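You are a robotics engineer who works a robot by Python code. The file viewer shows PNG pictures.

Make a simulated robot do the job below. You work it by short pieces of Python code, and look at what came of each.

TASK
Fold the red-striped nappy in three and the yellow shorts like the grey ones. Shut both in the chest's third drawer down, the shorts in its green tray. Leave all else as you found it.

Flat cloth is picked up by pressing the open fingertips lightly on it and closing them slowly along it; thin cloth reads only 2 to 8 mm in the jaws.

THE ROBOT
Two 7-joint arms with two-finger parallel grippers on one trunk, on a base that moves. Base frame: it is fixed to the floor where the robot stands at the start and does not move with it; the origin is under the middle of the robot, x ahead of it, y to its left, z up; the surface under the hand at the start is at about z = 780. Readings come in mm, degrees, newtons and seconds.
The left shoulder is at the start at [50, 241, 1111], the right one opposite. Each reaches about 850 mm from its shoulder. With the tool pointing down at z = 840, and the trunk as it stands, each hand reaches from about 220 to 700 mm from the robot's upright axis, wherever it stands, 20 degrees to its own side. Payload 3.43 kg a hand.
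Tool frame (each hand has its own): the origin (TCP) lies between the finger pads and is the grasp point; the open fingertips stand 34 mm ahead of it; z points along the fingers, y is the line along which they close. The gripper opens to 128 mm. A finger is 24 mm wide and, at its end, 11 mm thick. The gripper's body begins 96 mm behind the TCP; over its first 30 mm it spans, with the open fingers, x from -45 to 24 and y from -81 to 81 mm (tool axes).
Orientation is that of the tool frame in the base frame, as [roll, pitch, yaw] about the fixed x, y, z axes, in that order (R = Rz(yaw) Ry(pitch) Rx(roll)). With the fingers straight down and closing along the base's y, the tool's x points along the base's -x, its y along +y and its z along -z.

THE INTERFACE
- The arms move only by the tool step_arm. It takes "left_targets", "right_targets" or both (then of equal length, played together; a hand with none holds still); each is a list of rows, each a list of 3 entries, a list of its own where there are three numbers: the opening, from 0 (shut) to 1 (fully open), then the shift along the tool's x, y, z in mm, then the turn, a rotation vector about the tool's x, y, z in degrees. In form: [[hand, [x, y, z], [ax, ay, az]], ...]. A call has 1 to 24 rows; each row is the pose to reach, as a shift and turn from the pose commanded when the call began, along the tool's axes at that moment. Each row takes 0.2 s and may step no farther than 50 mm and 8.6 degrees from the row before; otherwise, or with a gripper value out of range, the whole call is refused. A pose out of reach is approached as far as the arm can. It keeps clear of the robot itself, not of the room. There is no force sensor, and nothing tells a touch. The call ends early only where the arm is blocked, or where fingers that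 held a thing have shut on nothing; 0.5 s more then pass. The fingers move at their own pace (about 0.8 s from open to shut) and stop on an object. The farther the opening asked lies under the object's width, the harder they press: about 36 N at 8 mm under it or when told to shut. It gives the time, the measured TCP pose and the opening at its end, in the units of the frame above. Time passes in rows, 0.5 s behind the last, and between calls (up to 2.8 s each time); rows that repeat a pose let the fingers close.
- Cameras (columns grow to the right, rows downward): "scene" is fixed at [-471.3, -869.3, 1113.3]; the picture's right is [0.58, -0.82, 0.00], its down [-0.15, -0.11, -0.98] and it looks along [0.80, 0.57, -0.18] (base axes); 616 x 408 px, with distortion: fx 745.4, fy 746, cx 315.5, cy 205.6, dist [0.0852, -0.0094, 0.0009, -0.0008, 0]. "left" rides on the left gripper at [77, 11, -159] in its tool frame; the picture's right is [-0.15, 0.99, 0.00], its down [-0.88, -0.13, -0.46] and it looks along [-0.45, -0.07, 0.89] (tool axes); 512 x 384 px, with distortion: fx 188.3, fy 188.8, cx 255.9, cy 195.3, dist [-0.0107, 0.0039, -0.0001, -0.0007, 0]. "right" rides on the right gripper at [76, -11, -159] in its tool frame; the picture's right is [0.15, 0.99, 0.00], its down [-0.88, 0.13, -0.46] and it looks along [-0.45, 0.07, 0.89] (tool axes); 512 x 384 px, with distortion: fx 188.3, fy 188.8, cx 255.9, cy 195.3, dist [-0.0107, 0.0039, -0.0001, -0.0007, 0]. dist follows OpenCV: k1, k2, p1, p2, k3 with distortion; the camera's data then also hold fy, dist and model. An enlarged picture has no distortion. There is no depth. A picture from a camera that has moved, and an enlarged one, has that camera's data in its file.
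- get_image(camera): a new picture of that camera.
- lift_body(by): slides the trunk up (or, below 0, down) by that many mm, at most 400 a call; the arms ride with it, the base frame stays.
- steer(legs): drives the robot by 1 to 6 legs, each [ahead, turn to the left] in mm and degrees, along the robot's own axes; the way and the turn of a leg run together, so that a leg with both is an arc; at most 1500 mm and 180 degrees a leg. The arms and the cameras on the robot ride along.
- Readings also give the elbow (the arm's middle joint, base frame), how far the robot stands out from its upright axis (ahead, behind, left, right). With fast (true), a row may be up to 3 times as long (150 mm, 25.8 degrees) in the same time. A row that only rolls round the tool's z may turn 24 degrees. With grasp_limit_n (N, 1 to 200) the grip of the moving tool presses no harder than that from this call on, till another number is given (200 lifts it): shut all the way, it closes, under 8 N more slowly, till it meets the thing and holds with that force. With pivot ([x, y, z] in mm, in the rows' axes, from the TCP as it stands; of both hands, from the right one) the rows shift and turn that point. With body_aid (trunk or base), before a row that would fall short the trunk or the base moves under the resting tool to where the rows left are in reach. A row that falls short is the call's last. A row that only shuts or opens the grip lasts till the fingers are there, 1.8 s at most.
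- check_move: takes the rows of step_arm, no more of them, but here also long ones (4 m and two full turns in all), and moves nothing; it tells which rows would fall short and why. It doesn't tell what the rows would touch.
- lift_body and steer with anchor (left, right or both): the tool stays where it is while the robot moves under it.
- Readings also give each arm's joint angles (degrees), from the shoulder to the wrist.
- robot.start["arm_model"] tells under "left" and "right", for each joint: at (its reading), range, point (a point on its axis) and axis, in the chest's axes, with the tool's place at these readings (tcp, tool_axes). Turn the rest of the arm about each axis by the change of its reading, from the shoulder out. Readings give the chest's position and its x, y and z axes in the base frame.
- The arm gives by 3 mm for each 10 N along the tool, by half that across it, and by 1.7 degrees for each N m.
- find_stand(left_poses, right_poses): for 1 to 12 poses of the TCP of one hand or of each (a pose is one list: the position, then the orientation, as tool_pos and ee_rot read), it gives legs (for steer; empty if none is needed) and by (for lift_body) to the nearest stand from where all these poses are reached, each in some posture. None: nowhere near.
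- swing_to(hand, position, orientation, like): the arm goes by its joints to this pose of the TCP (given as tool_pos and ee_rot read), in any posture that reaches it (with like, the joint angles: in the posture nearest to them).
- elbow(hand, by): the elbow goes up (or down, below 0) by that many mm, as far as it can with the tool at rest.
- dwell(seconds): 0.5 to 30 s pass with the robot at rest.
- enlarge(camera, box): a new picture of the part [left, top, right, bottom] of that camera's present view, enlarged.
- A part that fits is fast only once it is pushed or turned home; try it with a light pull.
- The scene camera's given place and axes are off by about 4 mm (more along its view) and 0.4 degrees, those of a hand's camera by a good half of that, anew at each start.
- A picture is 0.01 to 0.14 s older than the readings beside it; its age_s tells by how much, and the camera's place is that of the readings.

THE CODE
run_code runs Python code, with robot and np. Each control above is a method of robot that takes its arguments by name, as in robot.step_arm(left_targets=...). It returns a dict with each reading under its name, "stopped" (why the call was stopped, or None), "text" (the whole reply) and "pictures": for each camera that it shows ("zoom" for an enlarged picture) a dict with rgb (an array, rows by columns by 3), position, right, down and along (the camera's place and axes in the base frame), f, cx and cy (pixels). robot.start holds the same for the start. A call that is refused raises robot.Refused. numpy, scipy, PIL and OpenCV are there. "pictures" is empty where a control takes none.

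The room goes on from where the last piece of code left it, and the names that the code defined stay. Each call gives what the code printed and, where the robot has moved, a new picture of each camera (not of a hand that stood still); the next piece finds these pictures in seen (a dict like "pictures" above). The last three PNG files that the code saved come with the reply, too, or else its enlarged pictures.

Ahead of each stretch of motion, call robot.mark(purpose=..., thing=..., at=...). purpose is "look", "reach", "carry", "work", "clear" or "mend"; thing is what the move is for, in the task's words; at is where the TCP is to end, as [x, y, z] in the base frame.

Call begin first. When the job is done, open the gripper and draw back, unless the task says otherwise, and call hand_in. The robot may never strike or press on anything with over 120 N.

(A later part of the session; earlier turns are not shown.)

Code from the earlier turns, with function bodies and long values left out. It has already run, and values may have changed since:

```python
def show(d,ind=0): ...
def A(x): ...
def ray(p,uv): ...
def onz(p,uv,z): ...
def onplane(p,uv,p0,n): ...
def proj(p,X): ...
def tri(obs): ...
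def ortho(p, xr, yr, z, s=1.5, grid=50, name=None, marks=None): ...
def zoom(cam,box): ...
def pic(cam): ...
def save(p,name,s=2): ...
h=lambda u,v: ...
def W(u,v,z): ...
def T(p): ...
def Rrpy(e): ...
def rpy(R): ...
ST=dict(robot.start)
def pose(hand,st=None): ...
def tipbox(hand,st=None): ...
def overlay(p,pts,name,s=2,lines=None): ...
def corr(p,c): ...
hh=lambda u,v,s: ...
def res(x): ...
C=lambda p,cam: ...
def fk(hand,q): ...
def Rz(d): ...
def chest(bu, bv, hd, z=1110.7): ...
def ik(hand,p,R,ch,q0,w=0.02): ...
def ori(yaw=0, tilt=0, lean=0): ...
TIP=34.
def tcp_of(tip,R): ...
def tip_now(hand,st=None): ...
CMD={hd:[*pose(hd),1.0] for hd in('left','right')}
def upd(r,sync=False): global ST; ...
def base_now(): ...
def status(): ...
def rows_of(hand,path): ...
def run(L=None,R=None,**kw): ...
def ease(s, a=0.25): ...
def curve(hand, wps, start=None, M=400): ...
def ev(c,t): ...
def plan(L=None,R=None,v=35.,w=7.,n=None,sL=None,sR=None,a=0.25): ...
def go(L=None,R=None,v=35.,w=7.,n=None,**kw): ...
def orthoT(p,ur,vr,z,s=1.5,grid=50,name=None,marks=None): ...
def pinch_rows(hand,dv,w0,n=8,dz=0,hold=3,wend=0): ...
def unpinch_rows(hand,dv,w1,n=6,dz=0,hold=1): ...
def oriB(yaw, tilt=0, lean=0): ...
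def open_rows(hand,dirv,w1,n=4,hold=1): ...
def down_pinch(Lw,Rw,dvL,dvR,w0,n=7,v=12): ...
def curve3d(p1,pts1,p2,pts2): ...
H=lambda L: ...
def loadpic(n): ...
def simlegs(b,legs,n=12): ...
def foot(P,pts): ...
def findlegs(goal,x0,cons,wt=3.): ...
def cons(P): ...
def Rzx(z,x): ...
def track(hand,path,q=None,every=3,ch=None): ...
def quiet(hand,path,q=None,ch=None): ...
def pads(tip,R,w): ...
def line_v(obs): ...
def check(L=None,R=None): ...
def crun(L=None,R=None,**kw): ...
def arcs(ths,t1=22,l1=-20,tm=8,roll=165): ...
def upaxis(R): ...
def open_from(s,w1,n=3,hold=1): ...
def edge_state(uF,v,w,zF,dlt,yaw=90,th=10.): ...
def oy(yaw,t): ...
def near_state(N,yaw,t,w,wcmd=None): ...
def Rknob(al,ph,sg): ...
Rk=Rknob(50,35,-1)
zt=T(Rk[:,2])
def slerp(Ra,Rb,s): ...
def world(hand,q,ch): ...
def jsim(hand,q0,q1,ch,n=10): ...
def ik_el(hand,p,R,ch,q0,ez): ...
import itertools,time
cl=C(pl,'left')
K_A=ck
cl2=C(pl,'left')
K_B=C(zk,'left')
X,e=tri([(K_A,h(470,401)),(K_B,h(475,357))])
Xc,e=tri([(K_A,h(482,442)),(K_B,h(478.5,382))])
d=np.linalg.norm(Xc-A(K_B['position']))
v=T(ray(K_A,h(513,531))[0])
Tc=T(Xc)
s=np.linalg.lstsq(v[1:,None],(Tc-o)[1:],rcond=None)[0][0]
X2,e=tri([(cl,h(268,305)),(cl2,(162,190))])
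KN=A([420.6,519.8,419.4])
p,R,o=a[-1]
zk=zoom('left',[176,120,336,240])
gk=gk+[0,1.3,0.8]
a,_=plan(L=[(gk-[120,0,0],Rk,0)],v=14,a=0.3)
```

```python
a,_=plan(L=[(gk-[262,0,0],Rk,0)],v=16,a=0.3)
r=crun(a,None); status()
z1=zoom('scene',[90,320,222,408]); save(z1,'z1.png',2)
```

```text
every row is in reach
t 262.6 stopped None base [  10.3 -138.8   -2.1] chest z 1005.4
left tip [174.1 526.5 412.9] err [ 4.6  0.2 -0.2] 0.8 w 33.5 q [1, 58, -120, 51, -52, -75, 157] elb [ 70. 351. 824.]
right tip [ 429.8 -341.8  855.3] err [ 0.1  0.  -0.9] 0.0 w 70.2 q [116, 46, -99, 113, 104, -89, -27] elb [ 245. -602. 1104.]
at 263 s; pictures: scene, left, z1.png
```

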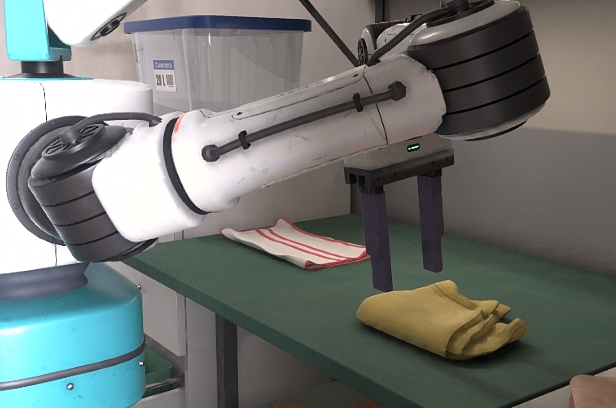

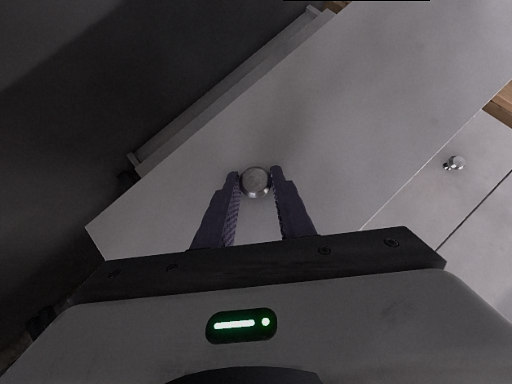

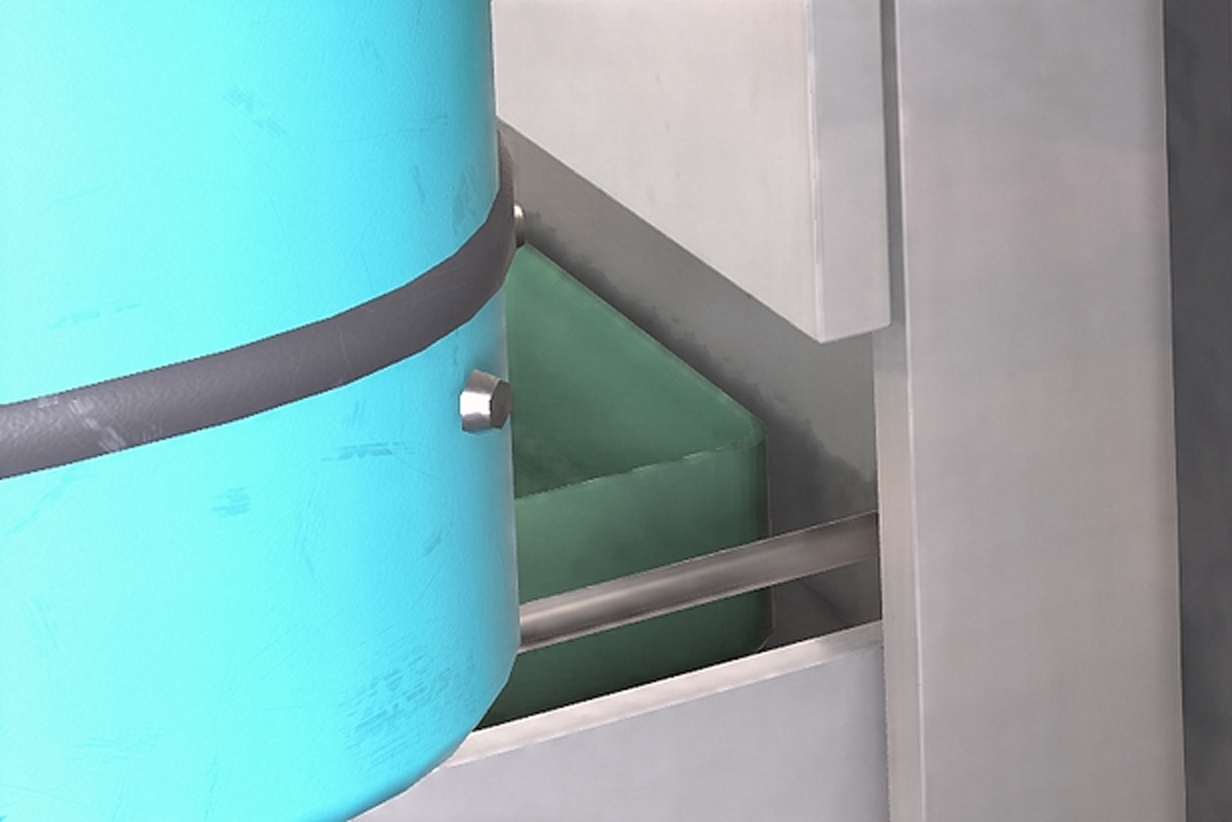

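```python
c1=C(z1,'scene')
for z in (380,400,420,440,460): print(z,T(onz(c1,H([(765,435),(525,245),(515,497)]),z)).round())
def onv(p,uv,v):
    d=T(ray(p,uv)); o=T(p['position']); return o+d*((v-o[1])/d[:,1])[:,None]
def onu(p,uv,u):
    d=T(ray(p,uv)); o=T(p['position']); return o+d*((u-o[0])/d[:,0])[:,None]
print('drawer2 corner',onu(c1,H([(820,342)]),444.5).round())
print('rail,side',onv(c1,H([(870,532),(530,628),(870,630),(480,742)]),365).round())
```

```text
380 [[574. 644. 380.]
 [579. 809. 380.]
 [504. 644. 380.]]
400 [[554. 599. 400.]
 [558. 760. 400.]
 [486. 600. 400.]]
420 [[533. 555. 420.]
 [538. 711. 420.]
 [467. 556. 420.]]
440 [[513. 511. 440.]
 [517. 662. 440.]
 [449. 512. 440.]]
460 [[493. 467. 460.]
 [497. 614. 460.]
 [431. 467. 460.]]
drawer2 corner [[444. 332. 539.]]
rail,side [[470. 365. 477.]
 [390. 365. 476.]
 [469. 365. 454.]
 [378. 365. 453.]]
at 263 s; pictures: none, as the robot has not moved
```

```python
pull=262
while pull<380:
    pull+=20
    a=[(tcp_of(gk-[pull-20+d,0,0],Rk),Rk,0) for d in (7,14,20)]
    if not check(a,None): break
    r=run(a,None); er=T(pose('left')[0]-CMD['left'][0]); print(pull,er.round(1),ST['left_gripper_width'],np.round(ST['left_joint angles']))
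    if er[0]>6.5 or r['stopped'] or er[0]<2.5: break
status()
z1=zoom('scene',[90,320,222,408]); save(z1,'z1.png',2)
```

```text
every row is in reach
282 [ 3.1  0.2 -0.2] 33.5 [  -3.   56. -120.   49.  -52.  -77.  159.]
every row is in reach
302 [ 3.3  0.3 -0.2] 33.5 [  -6.   55. -119.   46.  -51.  -79.  160.]
every row is in reach
322 [ 3.4  0.3 -0.2] 33.5 [  -9.   53. -119.   43.  -50.  -80.  162.]
every row is in reach
342 [ 4.   0.3 -0.2] 33.5 [ -13.   51. -118.   39.  -50.  -81.  164.]
every row is in reach
362 [18.7  0.4 -0.4] 33.5 [ -15.   48. -117.   34.  -50.  -81.  166.]
t 267.7 stopped None base [  10.5 -139.    -2.2] chest z 1005.3
left tip [ 88.6 526.5 413.1] err [18.7  0.4 -0.4] 1.7 w 33.5 q [-15, 48, -117, 34, -50, -81, 166] elb [ 12. 321. 796.]
right tip [ 430.5 -342.   855. ] err [ 0.8 -0.2 -1.2] 0.1 w 70.2 q [116, 46, -99, 113, 104, -89, -27] elb [ 245. -602. 1104.]
at 268 s; pictures: scene, left, z1.png
```

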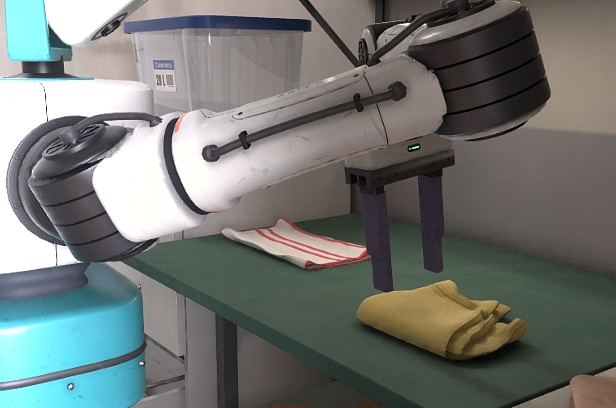

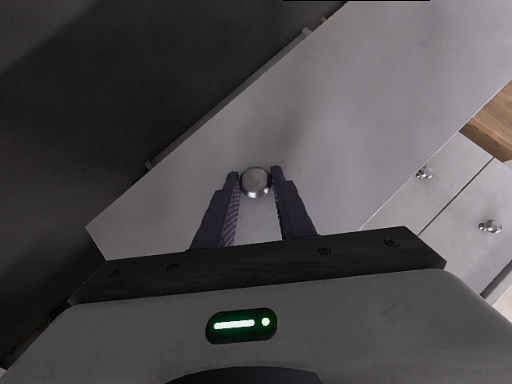

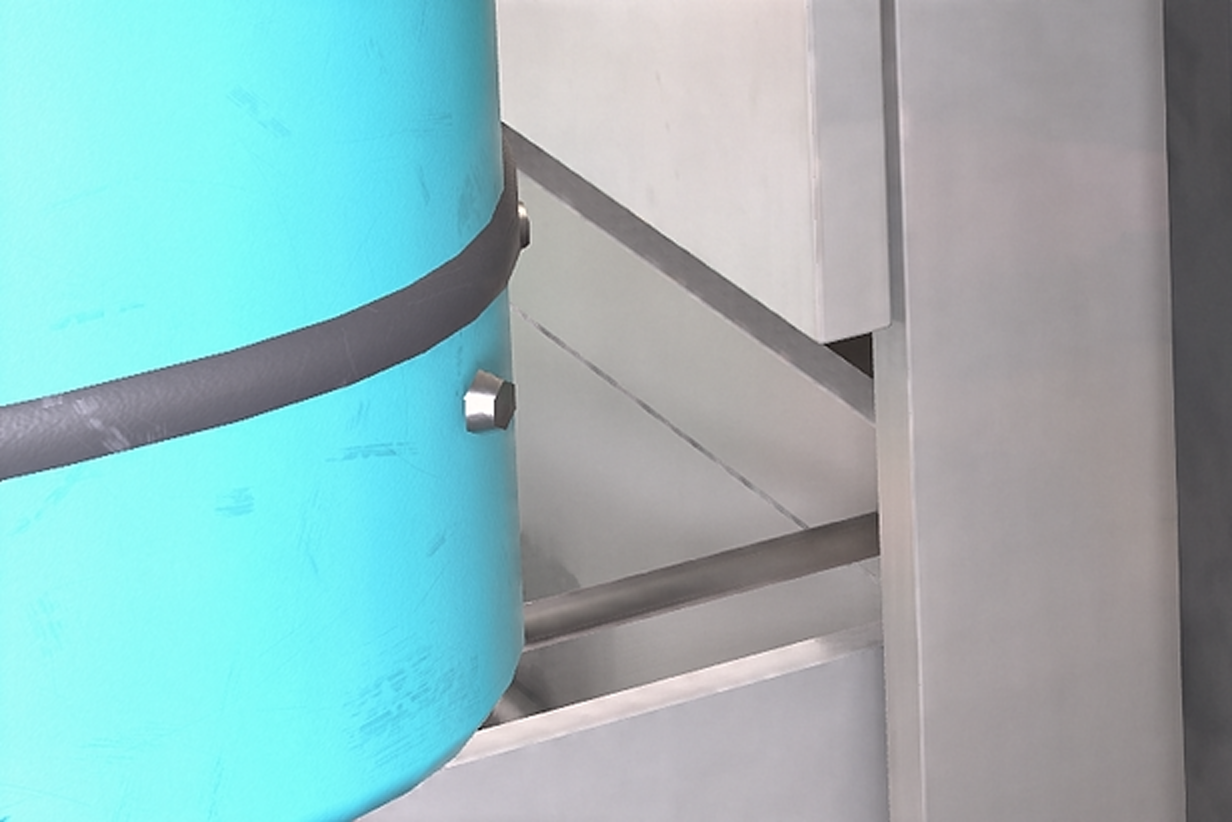

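```python
g2=gk-[340,0,0]
a0=[(tcp_of(g2,Rk),Rk,0),(tcp_of(g2,Rk),Rk,0)]+[(tcp_of(g2,Rk),Rk,58/128)]*2
Rv=oriB(-15,5,5)
sv={k:list(x) for k,x in CMD.items()}; CMD['left']=list(a0[-1])
a,_=plan(L=[(g2-zt*45+[0,0,15],Rk,58),((55,515,585),slerp(Rk,Rv,.45),70),((150,540,660),slerp(Rk,Rv,.8),90),((255,560,690),Rv,100)],v=45,w=8)
CMD.update(sv)
track('left',a0+a,every=2)
for p,R,o in a[::2]: print(T(p+R[:,2]*TIP).round(), [T(p+R@A([0,s*81,-110])).round() for s in(-1,1)], T(p+R@A([77,11,-159])).round())
print(len(a0+a),check(a0+a,None))
```

```text
left 0 0 [-13, 51, -118, 40, -50, -81, 164] [ 23. 331. 804.]
left 2 0 [-13, 51, -118, 40, -50, -81, 164] [ 23. 331. 804.]
left 4 0 [-13, 51, -118, 40, -50, -82, 164] [ 20. 330. 804.]
left 6 0 [-15, 57, -119, 54, -51, -90, 160] [ 23. 351. 829.]
left 8 0 [-7, 83, -121, 86, -66, -82, 153] [ 64. 405. 954.]
left 10 0 [-11, 110, -110, 103, -82, -57, 160] [  91.  396. 1092.]
left 12 19 [-11, 126, -93, 110, -90, -30, 171] [ 111.  359. 1170.]
left 13 37 [-1, 130, -86, 112, -90, -10, 171] [  83.  349. 1189.]
left 14 0 [33, 125, -85, 97, -57, 36, 127] [  -8.  367. 1141.]
left 16 0 [28, 118, -72, 88, -59, 47, 133] [  25.  382. 1124.]
left 17 0 [27, 117, -70, 87, -60, 48, 133] [  30.  384. 1121.]
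[ 86. 523. 413.] [array([-25., 404., 443.]), array([-25., 537., 536.])] [-112.  495.  473.]
[ 57. 510. 449.] [array([-53., 390., 478.]), array([-53., 523., 571.])] [-140.  481.  508.]
[ 55. 512. 530.] [array([-45., 395., 590.]), array([-30., 535., 669.])] [-127.  488.  628.]
[ 63. 518. 605.] [array([-17., 409., 700.]), array([ 13., 557., 758.])] [-89. 506. 747.]
[128. 535. 650.] [array([ 68., 433., 766.]), array([105., 586., 806.])] [  3. 533. 817.]
[203. 551. 680.] [array([161., 457., 809.]), array([200., 612., 833.])] [102. 559. 862.]
[249. 559. 689.] [array([215., 468., 823.]), array([256., 624., 841.])] [160. 572. 877.]
left hand would fall short: row 13, 14, 15, 16, 17, 18 (row 13: joint 7 at its end (1 is at the shoulder); short by 36.0 mm and 4.0 degrees; another posture of the arm reaches the last pose; with body_aid the robot looks for a place from which the rows are in reach)
18 False
at 268 s; pictures: scene
```

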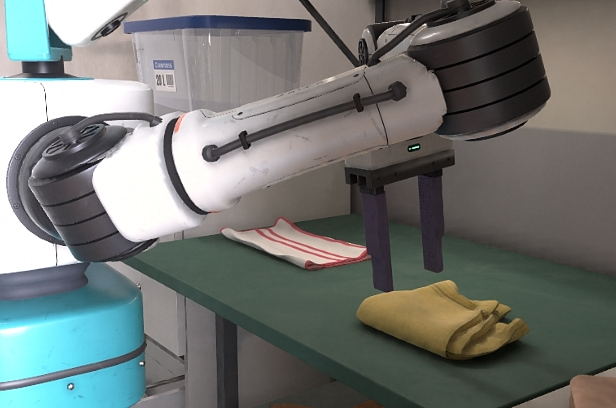

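```python
res_=[]
CMD['left']=list(a0[-1])
for p2,(o2),p3,(o3),pe,oe in itertools.product([(60,515,590),(70,470,590)],[(-30,45,25),(-40,35,40),(-30,50,10)],[(230,520,620),(260,470,640)],[(-25,35,25),(-30,20,40),(-30,45,10),(-30,10,25)],[(290,520,720)],[(-20,10,15),(-35,12,25)]):
    a,_=plan(L=[(g2-zt*45+[0,0,15],Rk,58),(p2,oriB(*o2),70),(p3,oriB(*o3),90),(pe,oriB(*oe),100)],v=45,w=8)
    q,em,el,Q=quiet('left',a)
    res_.append((em,round(np.abs(np.diff(Q,axis=0)).max()),len(a),p2,o2,p3,o3,oe,q.round().astype(int).tolist(),el.tolist()))
CMD.update({k:list(x) for k,x in sv.items()})
for x in sorted(res_,key=lambda x:(x[0],x[1]))[:30]: print(x)
```

```text
(0, 15, 18, (60, 515, 590), (-30, 45, 25), (260, 470, 640), (-25, 35, 25), (-35, 12, 25), [-24, 146, -57, 117, -4, -5, 92], [185.0, 281.0, 1228.0])
(0, 16, 16, (60, 515, 590), (-30, 45, 25), (230, 520, 620), (-25, 35, 25), (-20, 10, 15), [-11, 138, -58, 107, -32, 15, 125], [129.0, 315.0, 1219.0])
(0, 16, 18, (60, 515, 590), (-40, 35, 40), (230, 520, 620), (-25, 35, 25), (-20, 10, 15), [-10, 138, -58, 107, -33, 15, 126], [127.0, 316.0, 1219.0])
(0, 16, 17, (60, 515, 590), (-40, 35, 40), (230, 520, 620), (-30, 20, 40), (-35, 12, 25), [-18, 143, -57, 117, 45, -7, 40], [163.0, 294.0, 1228.0])
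(0, 16, 17, (60, 515, 590), (-40, 35, 40), (230, 520, 620), (-30, 10, 25), (-20, 10, 15), [-21, 143, -59, 107, 15, 14, 85], [173.0, 293.0, 1223.0])
(0, 16, 19, (60, 515, 590), (-40, 35, 40), (260, 470, 640), (-25, 35, 25), (-35, 12, 25), [-24, 146, -57, 117, -4, -5, 92], [185.0, 281.0, 1228.0])
(0, 16, 18, (60, 515, 590), (-40, 35, 40), (260, 470, 640), (-30, 20, 40), (-35, 12, 25), [-6, 137, -57, 117, 69, -17, 8], [112.0, 320.0, 1218.0])
(0, 17, 18, (60, 515, 590), (-40, 35, 40), (260, 470, 640), (-30, 10, 25), (-35, 12, 25), [-21, 145, -57, 117, 21, -5, 66], [176.0, 286.0, 1228.0])
(0, 17, 17, (60, 515, 590), (-30, 50, 10), (230, 520, 620), (-25, 35, 25), (-35, 12, 25), [-24, 146, -57, 117, -4, -5, 92], [185.0, 281.0, 1228.0])
(0, 17, 16, (70, 470, 590), (-30, 45, 25), (230, 520, 620), (-25, 35, 25), (-20, 10, 15), [-11, 138, -58, 107, -31, 15, 124], [130.0, 315.0, 1220.0])
(0, 17, 17, (70, 470, 590), (-30, 45, 25), (260, 470, 640), (-25, 35, 25), (-20, 10, 15), [-14, 140, -59, 107, -19, 14, 114], [142.0, 309.0, 1222.0])
(0, 17, 18, (70, 470, 590), (-30, 45, 25), (260, 470, 640), (-25, 35, 25), (-35, 12, 25), [-24, 146, -57, 117, -4, -5, 92], [185.0, 281.0, 1228.0])
(0, 17, 17, (70, 470, 590), (-30, 50, 10), (230, 520, 620), (-25, 35, 25), (-35, 12, 25), [-24, 146, -57, 117, -4, -5, 92], [185.0, 281.0, 1228.0])
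(0, 18, 17, (60, 515, 590), (-30, 45, 25), (230, 520, 620), (-25, 35, 25), (-35, 12, 25), [-24, 146, -57, 117, -4, -5, 92], [185.0, 281.0, 1228.0])
(0, 18, 17, (60, 515, 590), (-30, 45, 25), (260, 470, 640), (-25, 35, 25), (-20, 10, 15), [-14, 140, -59, 107, -20, 14, 115], [141.0, 309.0, 1222.0])
(0, 18, 17, (60, 515, 590), (-30, 45, 25), (260, 470, 640), (-30, 10, 25), (-20, 10, 15), [-18, 142, -59, 107, -2, 13, 99], [158.0, 301.0, 1223.0])
(0, 18, 17, (60, 515, 590), (-30, 45, 25), (260, 470, 640), (-30, 10, 25), (-35, 12, 25), [-23, 146, -57, 117, 2, -5, 85], [183.0, 282.0, 1228.0])
(0, 18, 18, (60, 515, 590), (-40, 35, 40), (230, 520, 620), (-25, 35, 25), (-35, 12, 25), [-24, 146, -57, 117, -4, -5, 92], [186.0, 281.0, 1228.0])
(0, 18, 17, (60, 515, 590), (-40, 35, 40), (230, 520, 620), (-30, 10, 25), (-35, 12, 25), [-23, 146, -57, 117, 7, -5, 80], [182.0, 283.0, 1228.0])
(0, 18, 19, (60, 515, 590), (-40, 35, 40), (260, 470, 640), (-25, 35, 25), (-20, 10, 15), [-15, 140, -59, 107, -17, 14, 112], [145.0, 308.0, 1222.0])
(0, 18, 17, (70, 470, 590), (-30, 45, 25), (230, 520, 620), (-25, 35, 25), (-35, 12, 25), [-24, 146, -57, 117, -4, -5, 92], [185.0, 281.0, 1228.0])
(0, 18, 17, (70, 470, 590), (-30, 45, 25), (230, 520, 620), (-30, 10, 25), (-35, 12, 25), [-24, 146, -57, 117, -4, -5, 92], [185.0, 281.0, 1228.0])
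(0, 18, 18, (70, 470, 590), (-40, 35, 40), (230, 520, 620), (-25, 35, 25), (-20, 10, 15), [-10, 138, -58, 107, -32, 15, 125], [128.0, 316.0, 1219.0])
(0, 18, 18, (70, 470, 590), (-40, 35, 40), (230, 520, 620), (-25, 35, 25), (-35, 12, 25), [-24, 146, -57, 117, -4, -5, 92], [186.0, 281.0, 1228.0])
(0, 18, 17, (70, 470, 590), (-40, 35, 40), (230, 520, 620), (-30, 20, 40), (-35, 12, 25), [-18, 143, -56, 117, 49, -7, 35], [159.0, 296.0, 1227.0])
(0, 18, 17, (70, 470, 590), (-40, 35, 40), (230, 520, 620), (-30, 10, 25), (-20, 10, 15), [-23, 144, -59, 107, 20, 14, 80], [179.0, 291.0, 1223.0])
(0, 18, 18, (70, 470, 590), (-40, 35, 40), (260, 470, 640), (-25, 35, 25), (-20, 10, 15), [-15, 140, -59, 107, -16, 14, 111], [145.0, 307.0, 1222.0])
(0, 18, 19, (70, 470, 590), (-40, 35, 40), (260, 470, 640), (-25, 35, 25), (-35, 12, 25), [-24, 146, -57, 117, -4, -5, 92], [185.0, 281.0, 1228.0])
(0, 18, 18, (70, 470, 590), (-40, 35, 40), (260, 470, 640), (-30, 20, 40), (-35, 12, 25), [2, 134, -58, 117, 72, -23, 2], [84.0, 334.0, 1207.0])
(0, 19, 17, (60, 515, 590), (-30, 45, 25), (230, 520, 620), (-30, 10, 25), (-20, 10, 15), [-16, 141, -59, 107, -10, 13, 107], [150.0, 305.0, 1223.0])
at 268 s; pictures: none, as the robot has not moved
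```

```python
res_=[]
CMD['left']=list(a0[-1])
for p2,o2,pe,oe in itertools.product([(55,540,575),(55,580,575)],[(-30,42,28),(-40,35,40),(-45,40,35)],[(270,620,600),(280,680,610),(300,600,600)],[(-25,20,28),(-35,22,35),(-45,25,30),(-30,30,35)]):
    a,_=plan(L=[(g2-zt*42+[0,0,20],Rk,58),(p2,oriB(*o2),75),(pe,oriB(*oe),100)],v=45,w=8)
    q,em,el,Q=quiet('left',a); p,R,o=a[-1]
    res_.append((em,round(np.abs(np.diff(Q,axis=0)).max()),len(a),p2,o2,pe,oe,q.round().astype(int).tolist(),el.tolist(),T(p+R@A([77,11,-159])).round().tolist()))
CMD.update({k:list(x) for k,x in sv.items()})
for x in sorted(res_,key=lambda x:(x[0],x[7][1]))[:24]: print(x)
```

```text
(0, 15, 16, (55, 540, 575), (-40, 35, 40), (280, 680, 610), (-30, 30, 35), [4, 104, -77, 83, -27, -18, 98], [82.0, 404.0, 1062.0], [134.0, 609.0, 740.0])
(0, 14, 16, (55, 540, 575), (-45, 40, 35), (280, 680, 610), (-30, 30, 35), [3, 104, -76, 83, -27, -18, 99], [83.0, 403.0, 1063.0], [134.0, 609.0, 740.0])
(0, 14, 16, (55, 580, 575), (-40, 35, 40), (280, 680, 610), (-30, 30, 35), [2, 104, -76, 83, -27, -18, 99], [84.0, 403.0, 1063.0], [134.0, 609.0, 740.0])
(0, 14, 15, (55, 580, 575), (-45, 40, 35), (280, 680, 610), (-30, 30, 35), [1, 104, -75, 83, -28, -19, 100], [86.0, 403.0, 1063.0], [134.0, 609.0, 740.0])
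(0, 16, 14, (55, 540, 575), (-30, 42, 28), (280, 680, 610), (-30, 30, 35), [-7, 105, -70, 83, -31, -20, 106], [96.0, 402.0, 1066.0], [134.0, 609.0, 740.0])
(0, 15, 16, (55, 540, 575), (-40, 35, 40), (300, 600, 600), (-30, 30, 35), [5, 105, -74, 100, -8, -32, 78], [81.0, 402.0, 1069.0], [154.0, 529.0, 730.0])
(0, 15, 15, (55, 540, 575), (-45, 40, 35), (300, 600, 600), (-30, 30, 35), [3, 105, -73, 100, -8, -32, 78], [83.0, 402.0, 1070.0], [154.0, 529.0, 730.0])
(0, 13, 14, (55, 580, 575), (-30, 42, 28), (280, 680, 610), (-30, 30, 35), [-8, 105, -69, 83, -31, -20, 107], [97.0, 402.0, 1066.0], [134.0, 609.0, 740.0])
(0, 13, 16, (55, 580, 575), (-40, 35, 40), (300, 600, 600), (-30, 30, 35), [3, 105, -73, 100, -8, -32, 78], [83.0, 402.0, 1070.0], [154.0, 529.0, 730.0])
(0, 16, 15, (55, 540, 575), (-40, 35, 40), (270, 620, 600), (-30, 30, 35), [5, 106, -80, 97, -19, -30, 90], [79.0, 401.0, 1074.0], [124.0, 549.0, 730.0])
(0, 16, 16, (55, 540, 575), (-40, 35, 40), (280, 680, 610), (-45, 25, 30), [-4, 106, -70, 79, -36, -7, 92], [92.0, 401.0, 1071.0], [154.0, 637.0, 770.0])
(0, 14, 16, (55, 540, 575), (-45, 40, 35), (280, 680, 610), (-45, 25, 30), [-5, 106, -69, 79, -38, -8, 95], [94.0, 401.0, 1071.0], [154.0, 637.0, 770.0])
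(0, 14, 16, (55, 580, 575), (-40, 35, 40), (280, 680, 610), (-45, 25, 30), [-5, 106, -69, 79, -38, -8, 95], [95.0, 401.0, 1071.0], [154.0, 637.0, 770.0])
(0, 14, 15, (55, 580, 575), (-45, 40, 35), (280, 680, 610), (-45, 25, 30), [-7, 106, -68, 79, -40, -8, 98], [97.0, 401.0, 1072.0], [154.0, 637.0, 770.0])
(0, 13, 15, (55, 580, 575), (-45, 40, 35), (300, 600, 600), (-30, 30, 35), [2, 106, -72, 100, -9, -32, 79], [86.0, 402.0, 1070.0], [154.0, 529.0, 730.0])
(0, 16, 13, (55, 540, 575), (-30, 42, 28), (270, 620, 600), (-30, 30, 35), [-5, 107, -73, 97, -21, -31, 96], [93.0, 400.0, 1078.0], [124.0, 549.0, 730.0])
(0, 16, 14, (55, 540, 575), (-30, 42, 28), (280, 680, 610), (-45, 25, 30), [-13, 107, -64, 79, -48, -10, 108], [107.0, 399.0, 1074.0], [154.0, 637.0, 770.0])
(0, 15, 14, (55, 540, 575), (-30, 42, 28), (300, 600, 600), (-30, 30, 35), [-7, 107, -66, 100, -11, -32, 84], [98.0, 400.0, 1074.0], [154.0, 529.0, 730.0])
(0, 15, 16, (55, 540, 575), (-40, 35, 40), (280, 680, 610), (-25, 20, 28), [-14, 107, -61, 77, -23, -1, 100], [109.0, 398.0, 1076.0], [154.0, 627.0, 767.0])
(0, 15, 16, (55, 540, 575), (-40, 35, 40), (280, 680, 610), (-35, 22, 35), [-16, 107, -60, 83, -4, -14, 73], [112.0, 398.0, 1074.0], [157.0, 613.0, 764.0])
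(0, 15, 16, (55, 540, 575), (-40, 35, 40), (300, 600, 600), (-35, 22, 35), [-5, 107, -62, 99, 12, -30, 53], [98.0, 399.0, 1077.0], [177.0, 533.0, 754.0])
(0, 14, 15, (55, 540, 575), (-45, 40, 35), (270, 620, 600), (-30, 30, 35), [4, 107, -79, 97, -19, -30, 90], [80.0, 401.0, 1075.0], [124.0, 549.0, 730.0])
(0, 14, 16, (55, 540, 575), (-45, 40, 35), (280, 680, 610), (-25, 20, 28), [-14, 107, -61, 77, -29, -1, 106], [109.0, 398.0, 1076.0], [154.0, 627.0, 767.0])
(0, 13, 13, (55, 580, 575), (-30, 42, 28), (270, 620, 600), (-30, 30, 35), [-6, 107, -72, 97, -22, -31, 96], [95.0, 399.0, 1078.0], [124.0, 549.0, 730.0])
at 268 s; pictures: none, as the robot has not moved
```

```python
CMD['left']=list(a0[-1])
a,_=plan(L=[(g2-zt*42+[0,0,20],Rk,58),((52,540,605),oriB(-40,35,40),70),((300,600,635),oriB(-35,22,35),90)],v=45,w=8)
CMD.update({k:list(x) for k,x in sv.items()})
for p,R,o in a: 
    tips=[T(p+R@A([x,s*(o*64+11),34])) for s in(-1,1) for x in(-12,12)]; print(A(tips)[:,0].max().round(),A(tips)[:,2].min().round(),end=' | ')
robot.mark(purpose='clear',thing="chest's third drawer",at=list(a[-1][0]))
r=crun(a0+a,None); status()
pl=pic('left'); D1=C(pl,'left'); save(pl,'l.png')
orthoT(D1,(60,520),(300,1150),345,s=1.4,grid=50,name='o.png')
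```

```text
95.0 383.0 | 83.0 391.0 | 70.0 414.0 | 66.0 449.0 | 67.0 482.0 | 68.0 512.0 | 71.0 541.0 | 76.0 572.0 | 116.0 583.0 | 158.0 589.0 | 201.0 593.0 | 244.0 596.0 | 282.0 597.0 | 309.0 598.0 | 325.0 598.0 | 331.0 599.0 | every row is in reach
t 272.8 stopped None base [  10.3 -138.8   -2.1] chest z 1005.4
left tip [300.7 599.6 634.8] err [ 0.7 -0.5 -0.2] 0.3 w 88.7 q [-14, 115, -57, 103, 10, -27, 62] elb [ 118.  384. 1117.]
right tip [ 429.6 -341.9  855. ] err [-0.2 -0.1 -1.2] 0.0 w 70.2 q [116, 46, -99, 113, 104, -89, -27] elb [ 245. -602. 1104.]
at 273 s; pictures: scene, left, l.png, o.png
```

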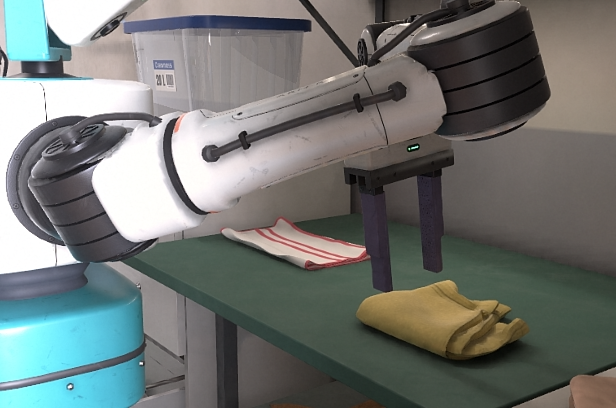

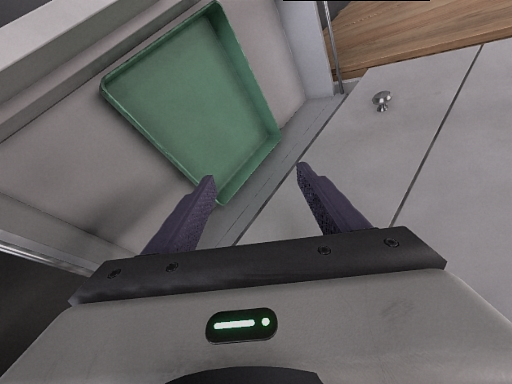

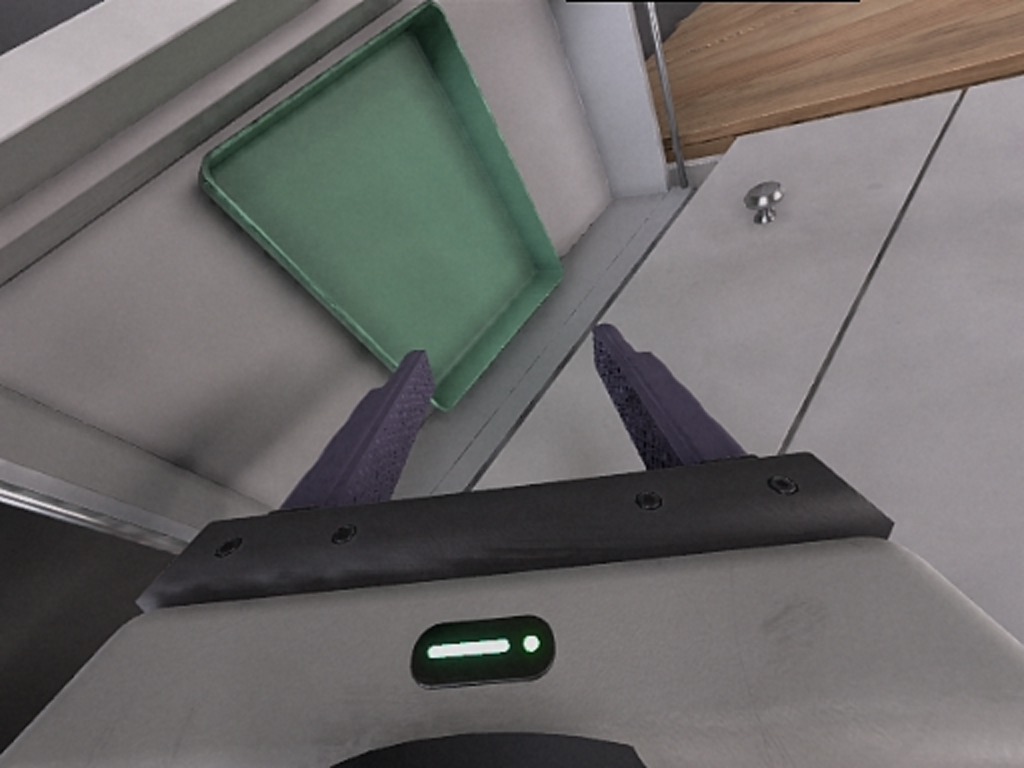

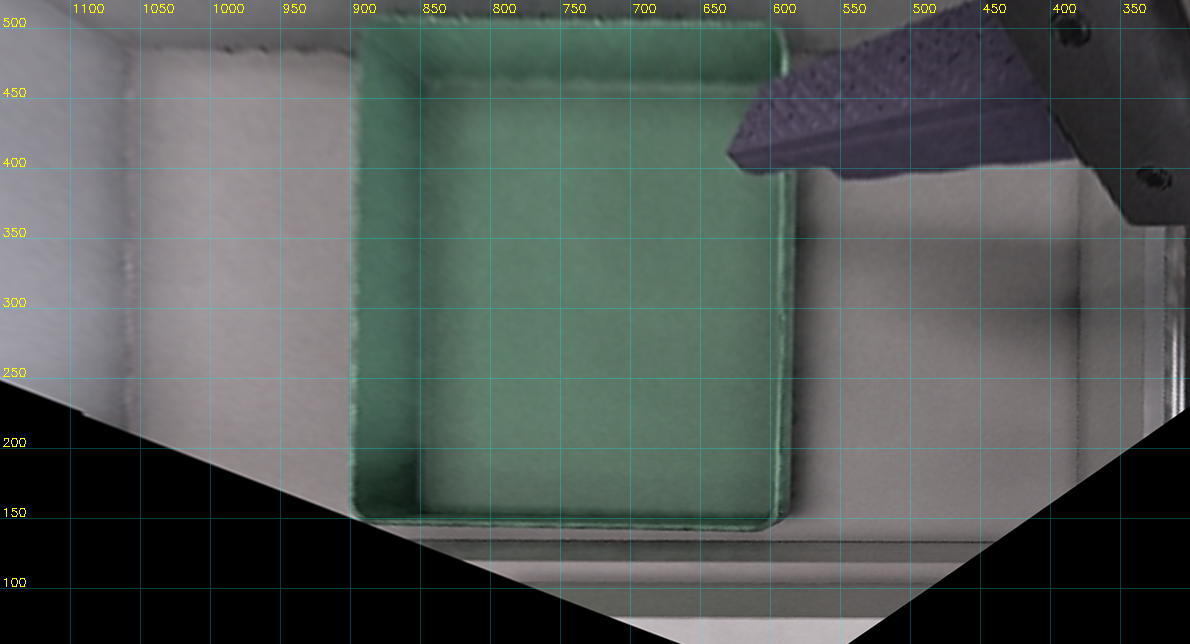

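```python
pr=pic('right'); cr=C(pr,'right')
zr=zoom('right',[300,100,512,290]); save(zr,'zr.png',2); czr=C(zr,'right')
zn_=zoom('scene',[210,200,390,285]); save(zn_,'zn.png',2)
zt_=zoom('left',[80,0,330,220]); save(zt_,'zt.png',2); DT=C(zt_,'left')
```

```text
at 273 s; pictures: zr.png, zn.png, zt.png
```

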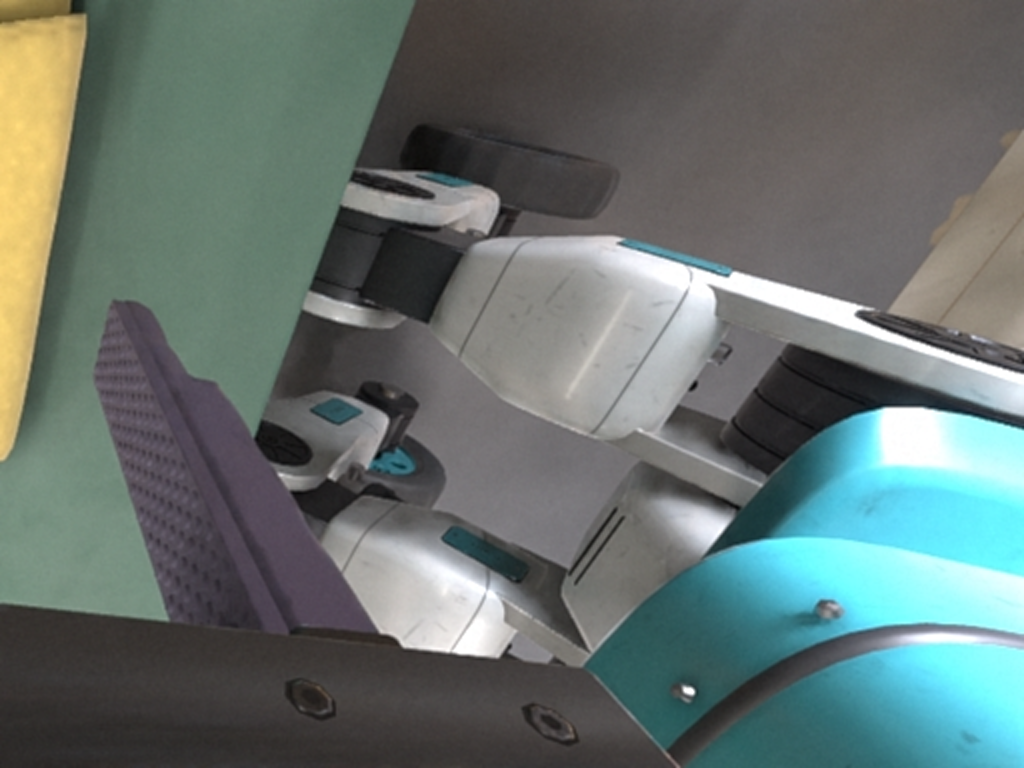

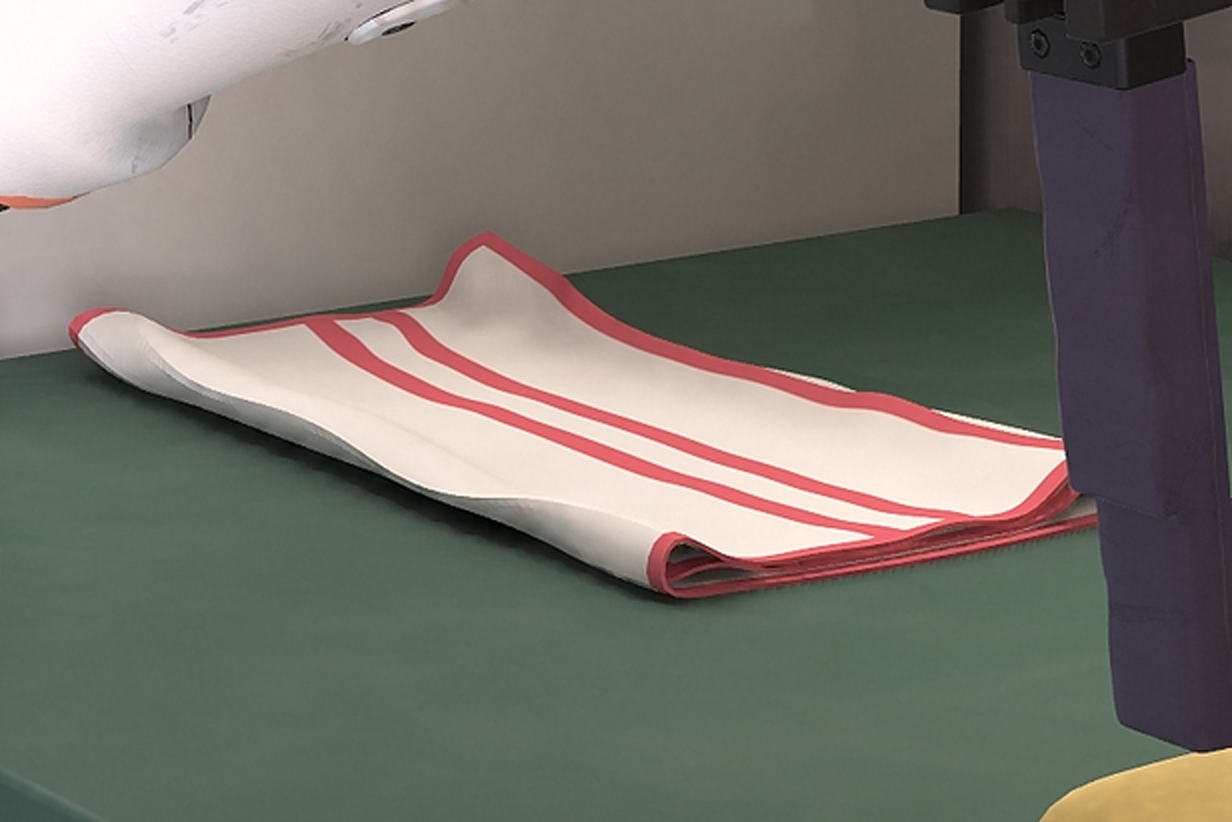

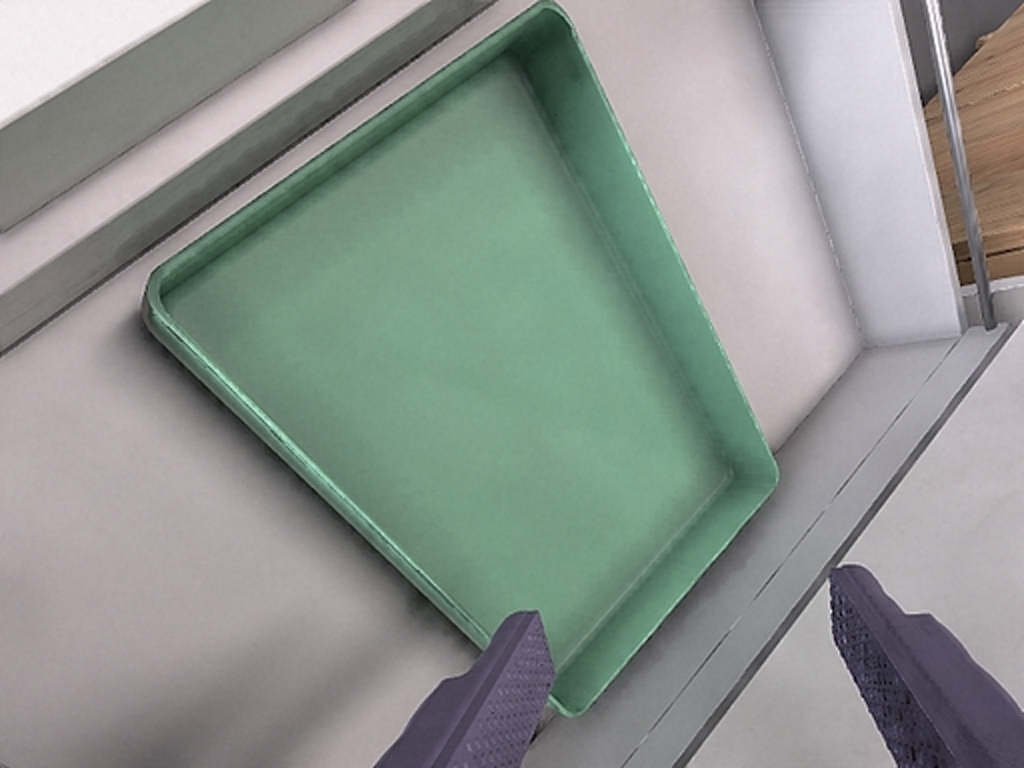

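```python
b0=base_now()
def torobot(X):
    X=T(X); d=X[...,:2]-A(b0[:2]); c,s=np.cos(np.radians(b0[2])),np.sin(np.radians(b0[2]))
    return np.c_[d[...,0]*c+d[...,1]*s,-d[...,0]*s+d[...,1]*c,X[...,2]]
for z in (250,300,350,400,450): print('knee covers',torobot(onz(czr,H([(390,182),(283,445)]),z)).round().tolist())
for z in (450,500,550,600): print('hip cover',torobot(onz(czr,H([(940,340)]),z)).round().tolist())
for z in (60,90,120,190): print('wheel',torobot(onz(czr,H([(402,150),(510,135),(618,185),(395,460)]),z)).round().tolist())
# drawer: symmetric about the knobs' middle v=720; rear floor corner left, floor edge right
for z in (325,335,345,355):
    print(z,'left rear corner',T(onz(DT,H([(865,348)]),z)).round().tolist(),'right edge',T(onz(D1,H([(100,430),(190,470)]),z)).round().tolist(),'front edge',T(onz(DT,H([(0,355),(490,3)]),z)).round().tolist())
for z in (380,390,400,410): print(z,'rim',T(onz(DT,H([(150,290),(555,3),(778,482),(570,716)]),z)).round().tolist())
print('tray floor corners',T(onz(DT,H([(507,55),(730,475),(558,670)]),348)).round().tolist())
print('panel top edge',T(onz(DT,H([(0,128),(200,0)]),535)).round().tolist())
```

```text
knee covers [[83.0, -176.0, 250.0], [76.0, 129.0, 250.0]]
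knee covers [[104.0, -182.0, 300.0], [97.0, 104.0, 300.0]]
knee covers [[125.0, -187.0, 350.0], [119.0, 79.0, 350.0]]
knee covers [[146.0, -193.0, 400.0], [140.0, 55.0, 400.0]]
knee covers [[167.0, -198.0, 450.0], [161.0, 30.0, 450.0]]
hip cover [[-251.0, -170.0, 450.0]]
hip cover [[-195.0, -178.0, 500.0]]
hip cover [[-139.0, -186.0, 550.0]]
hip cover [[-83.0, -194.0, 600.0]]
wheel [[6.0, -192.0, 60.0], [-103.0, -232.0, 60.0], [-244.0, -203.0, 60.0], [-161.0, 208.0, 60.0]]
wheel [[18.0, -194.0, 90.0], [-87.0, -233.0, 90.0], [-224.0, -205.0, 90.0], [-143.0, 194.0, 90.0]]
wheel [[31.0, -197.0, 120.0], [-72.0, -234.0, 120.0], [-204.0, -207.0, 120.0], [-126.0, 179.0, 120.0]]
wheel [[60.0, -202.0, 190.0], [-35.0, -236.0, 190.0], [-157.0, -211.0, 190.0], [-85.0, 146.0, 190.0]]
325 left rear corner [[500.0, 1082.0, 325.0]] right edge [[239.0, 373.0, 325.0], [316.0, 374.0, 325.0]] front edge [[132.0, 534.0, 325.0], [133.0, 869.0, 325.0]]
335 left rear corner [[493.0, 1070.0, 335.0]] right edge [[238.0, 377.0, 335.0], [313.0, 377.0, 335.0]] front edge [[133.0, 534.0, 335.0], [134.0, 861.0, 335.0]]
345 left rear corner [[486.0, 1058.0, 345.0]] right edge [[236.0, 380.0, 345.0], [310.0, 380.0, 345.0]] front edge [[134.0, 534.0, 345.0], [135.0, 854.0, 345.0]]
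355 left rear corner [[479.0, 1046.0, 355.0]] right edge [[235.0, 383.0, 355.0], [307.0, 384.0, 355.0]] front edge [[135.0, 534.0, 355.0], [136.0, 847.0, 355.0]]
380 rim [[148.0, 595.0, 380.0], [153.0, 867.0, 380.0], [482.0, 860.0, 380.0], [471.0, 586.0, 380.0]]
390 rim [[149.0, 594.0, 390.0], [154.0, 859.0, 390.0], [475.0, 852.0, 390.0], [464.0, 585.0, 390.0]]
400 rim [[150.0, 592.0, 400.0], [154.0, 851.0, 400.0], [467.0, 844.0, 400.0], [457.0, 583.0, 400.0]]
410 rim [[150.0, 591.0, 410.0], [155.0, 842.0, 410.0], [460.0, 835.0, 410.0], [450.0, 582.0, 410.0]]
tray floor corners [[156.0, 845.0, 348.0], [461.0, 841.0, 348.0], [457.0, 610.0, 348.0]]
panel top edge [[122.0, 573.0, 535.0], [121.0, 634.0, 535.0]]
at 273 s; pictures: none, as the robot has not moved
```

```python
cn=C(zn_,'scene')
print('nappy right end, bottom edge',T(onz(cn,H([(680,598),(800,578),(900,559),(1000,541),(1090,525)]),781)).round().tolist())
print('top edge',T(onz(cn,H([(740,564),(870,543),(945,526)]),785)).round().tolist())
res_=[]
for fy in (0,-180):
  for p1,o1,p2,o2 in itertools.product([(305,500,790),(290,540,800)],[(-35,10,20),(-35,15,35)],[(335,330,850),(320,300,850)],[(-30,0,5),(-30,5,20)]):
    o2=(o2[0] if fy==0 else -80,)+o2[1:]; o1=(o1[0] if fy==0 else -50,)+o1[1:]
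    a,_=plan(L=[(p1,oriB(*o1),85),(p2,oriB(*o2),80),((480,110,850),oriB(-12 if fy==0 else -140,0,5),74),((578,0,820),oriB(fy,0,3),72)],v=46,w=8.2)
    q,em,el,Q=quiet('left',a)
    res_.append((em,round(np.abs(np.diff(Q,axis=0)).max()),len(a),fy,p1,o1,p2,o2,q.round().astype(int).tolist(),el.tolist()))
for x in sorted(res_,key=lambda x:(x[0],x[1]))[:20]: print(x)
```

```text
nappy right end, bottom edge [[519.0, -12.0, 781.0], [553.0, -15.0, 781.0], [584.0, -16.0, 781.0], [614.0, -17.0, 781.0], [642.0, -18.0, 781.0]]
top edge [[540.0, -8.0, 785.0], [578.0, -11.0, 785.0], [603.0, -9.0, 785.0]]
(47, 31, 23, 0, (305, 500, 790), (-35, 15, 35), (320, 300, 850), (-30, 5, 20), [-65, 146, 68, 85, 109, -79, 49], [319.0, 246.0, 1112.0])
(47, 32, 29, -180, (290, 540, 800), (-50, 10, 20), (335, 330, 850), (-80, 0, 5), [-65, 146, 68, 85, -71, 79, 49], [319.0, 246.0, 1112.0])
(47, 33, 23, 0, (305, 500, 790), (-35, 15, 35), (335, 330, 850), (-30, 5, 20), [-65, 146, 68, 85, 109, -79, 49], [319.0, 246.0, 1112.0])
(47, 33, 24, 0, (305, 500, 790), (-35, 15, 35), (320, 300, 850), (-30, 0, 5), [-65, 146, 68, 85, 109, -79, 49], [319.0, 246.0, 1112.0])
(47, 33, 29, -180, (305, 500, 790), (-50, 15, 35), (320, 300, 850), (-80, 5, 20), [-65, 146, 68, 85, 109, -79, -131], [319.0, 246.0, 1112.0])
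(47, 34, 24, 0, (305, 500, 790), (-35, 15, 35), (335, 330, 850), (-30, 0, 5), [-65, 146, 68, 85, 109, -79, 49], [319.0, 246.0, 1112.0])
(47, 34, 29, -180, (305, 500, 790), (-50, 15, 35), (335, 330, 850), (-80, 5, 20), [-65, 146, 68, 85, 109, -79, -131], [319.0, 246.0, 1112.0])
(47, 36, 29, -180, (290, 540, 800), (-50, 10, 20), (335, 330, 850), (-80, 5, 20), [-65, 146, 68, 85, -71, 79, 49], [319.0, 246.0, 1112.0])
(47, 36, 29, -180, (290, 540, 800), (-50, 10, 20), (320, 300, 850), (-80, 0, 5), [-65, 146, 68, 85, -71, 79, 49], [319.0, 246.0, 1112.0])
(47, 37, 30, -180, (305, 500, 790), (-50, 15, 35), (320, 300, 850), (-80, 0, 5), [-65, 146, 68, 85, 109, -79, -131], [319.0, 246.0, 1112.0])
(47, 38, 30, -180, (305, 500, 790), (-50, 15, 35), (335, 330, 850), (-80, 0, 5), [-65, 146, 68, 85, 109, -79, -131], [319.0, 246.0, 1112.0])
(47, 44, 30, -180, (290, 540, 800), (-50, 10, 20), (320, 300, 850), (-80, 5, 20), [-65, 146, 68, 85, -71, 79, 49], [319.0, 246.0, 1112.0])
(47, 45, 29, -180, (290, 540, 800), (-50, 15, 35), (335, 330, 850), (-80, 5, 20), [-65, 146, 68, 85, 109, -79, -131], [319.0, 246.0, 1112.0])
(47, 47, 24, 0, (290, 540, 800), (-35, 15, 35), (335, 330, 850), (-30, 5, 20), [-65, 146, 68, 85, 109, -79, 49], [319.0, 246.0, 1112.0])
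(47, 49, 24, 0, (290, 540, 800), (-35, 15, 35), (335, 330, 850), (-30, 0, 5), [-65, 146, 68, 85, 109, -79, 49], [319.0, 246.0, 1112.0])
(47, 49, 24, 0, (290, 540, 800), (-35, 15, 35), (320, 300, 850), (-30, 0, 5), [-65, 146, 68, 85, 109, -79, 49], [319.0, 246.0, 1112.0])
(47, 49, 24, 0, (290, 540, 800), (-35, 15, 35), (320, 300, 850), (-30, 5, 20), [-65, 146, 68, 85, 109, -79, 49], [319.0, 246.0, 1112.0])
(47, 51, 30, -180, (290, 540, 800), (-50, 15, 35), (335, 330, 850), (-80, 0, 5), [-65, 146, 68, 85, 109, -79, -131], [319.0, 246.0, 1112.0])
(47, 51, 30, -180, (290, 540, 800), (-50, 15, 35), (320, 300, 850), (-80, 0, 5), [-65, 146, 68, 85, 109, -79, -131], [319.0, 246.0, 1112.0])
(47, 51, 30, -180, (290, 540, 800), (-50, 15, 35), (320, 300, 850), (-80, 5, 20), [-65, 146, 68, 85, 109, -79, -131], [319.0, 246.0, 1112.0])
at 273 s; pictures: none, as the robot has not moved
```

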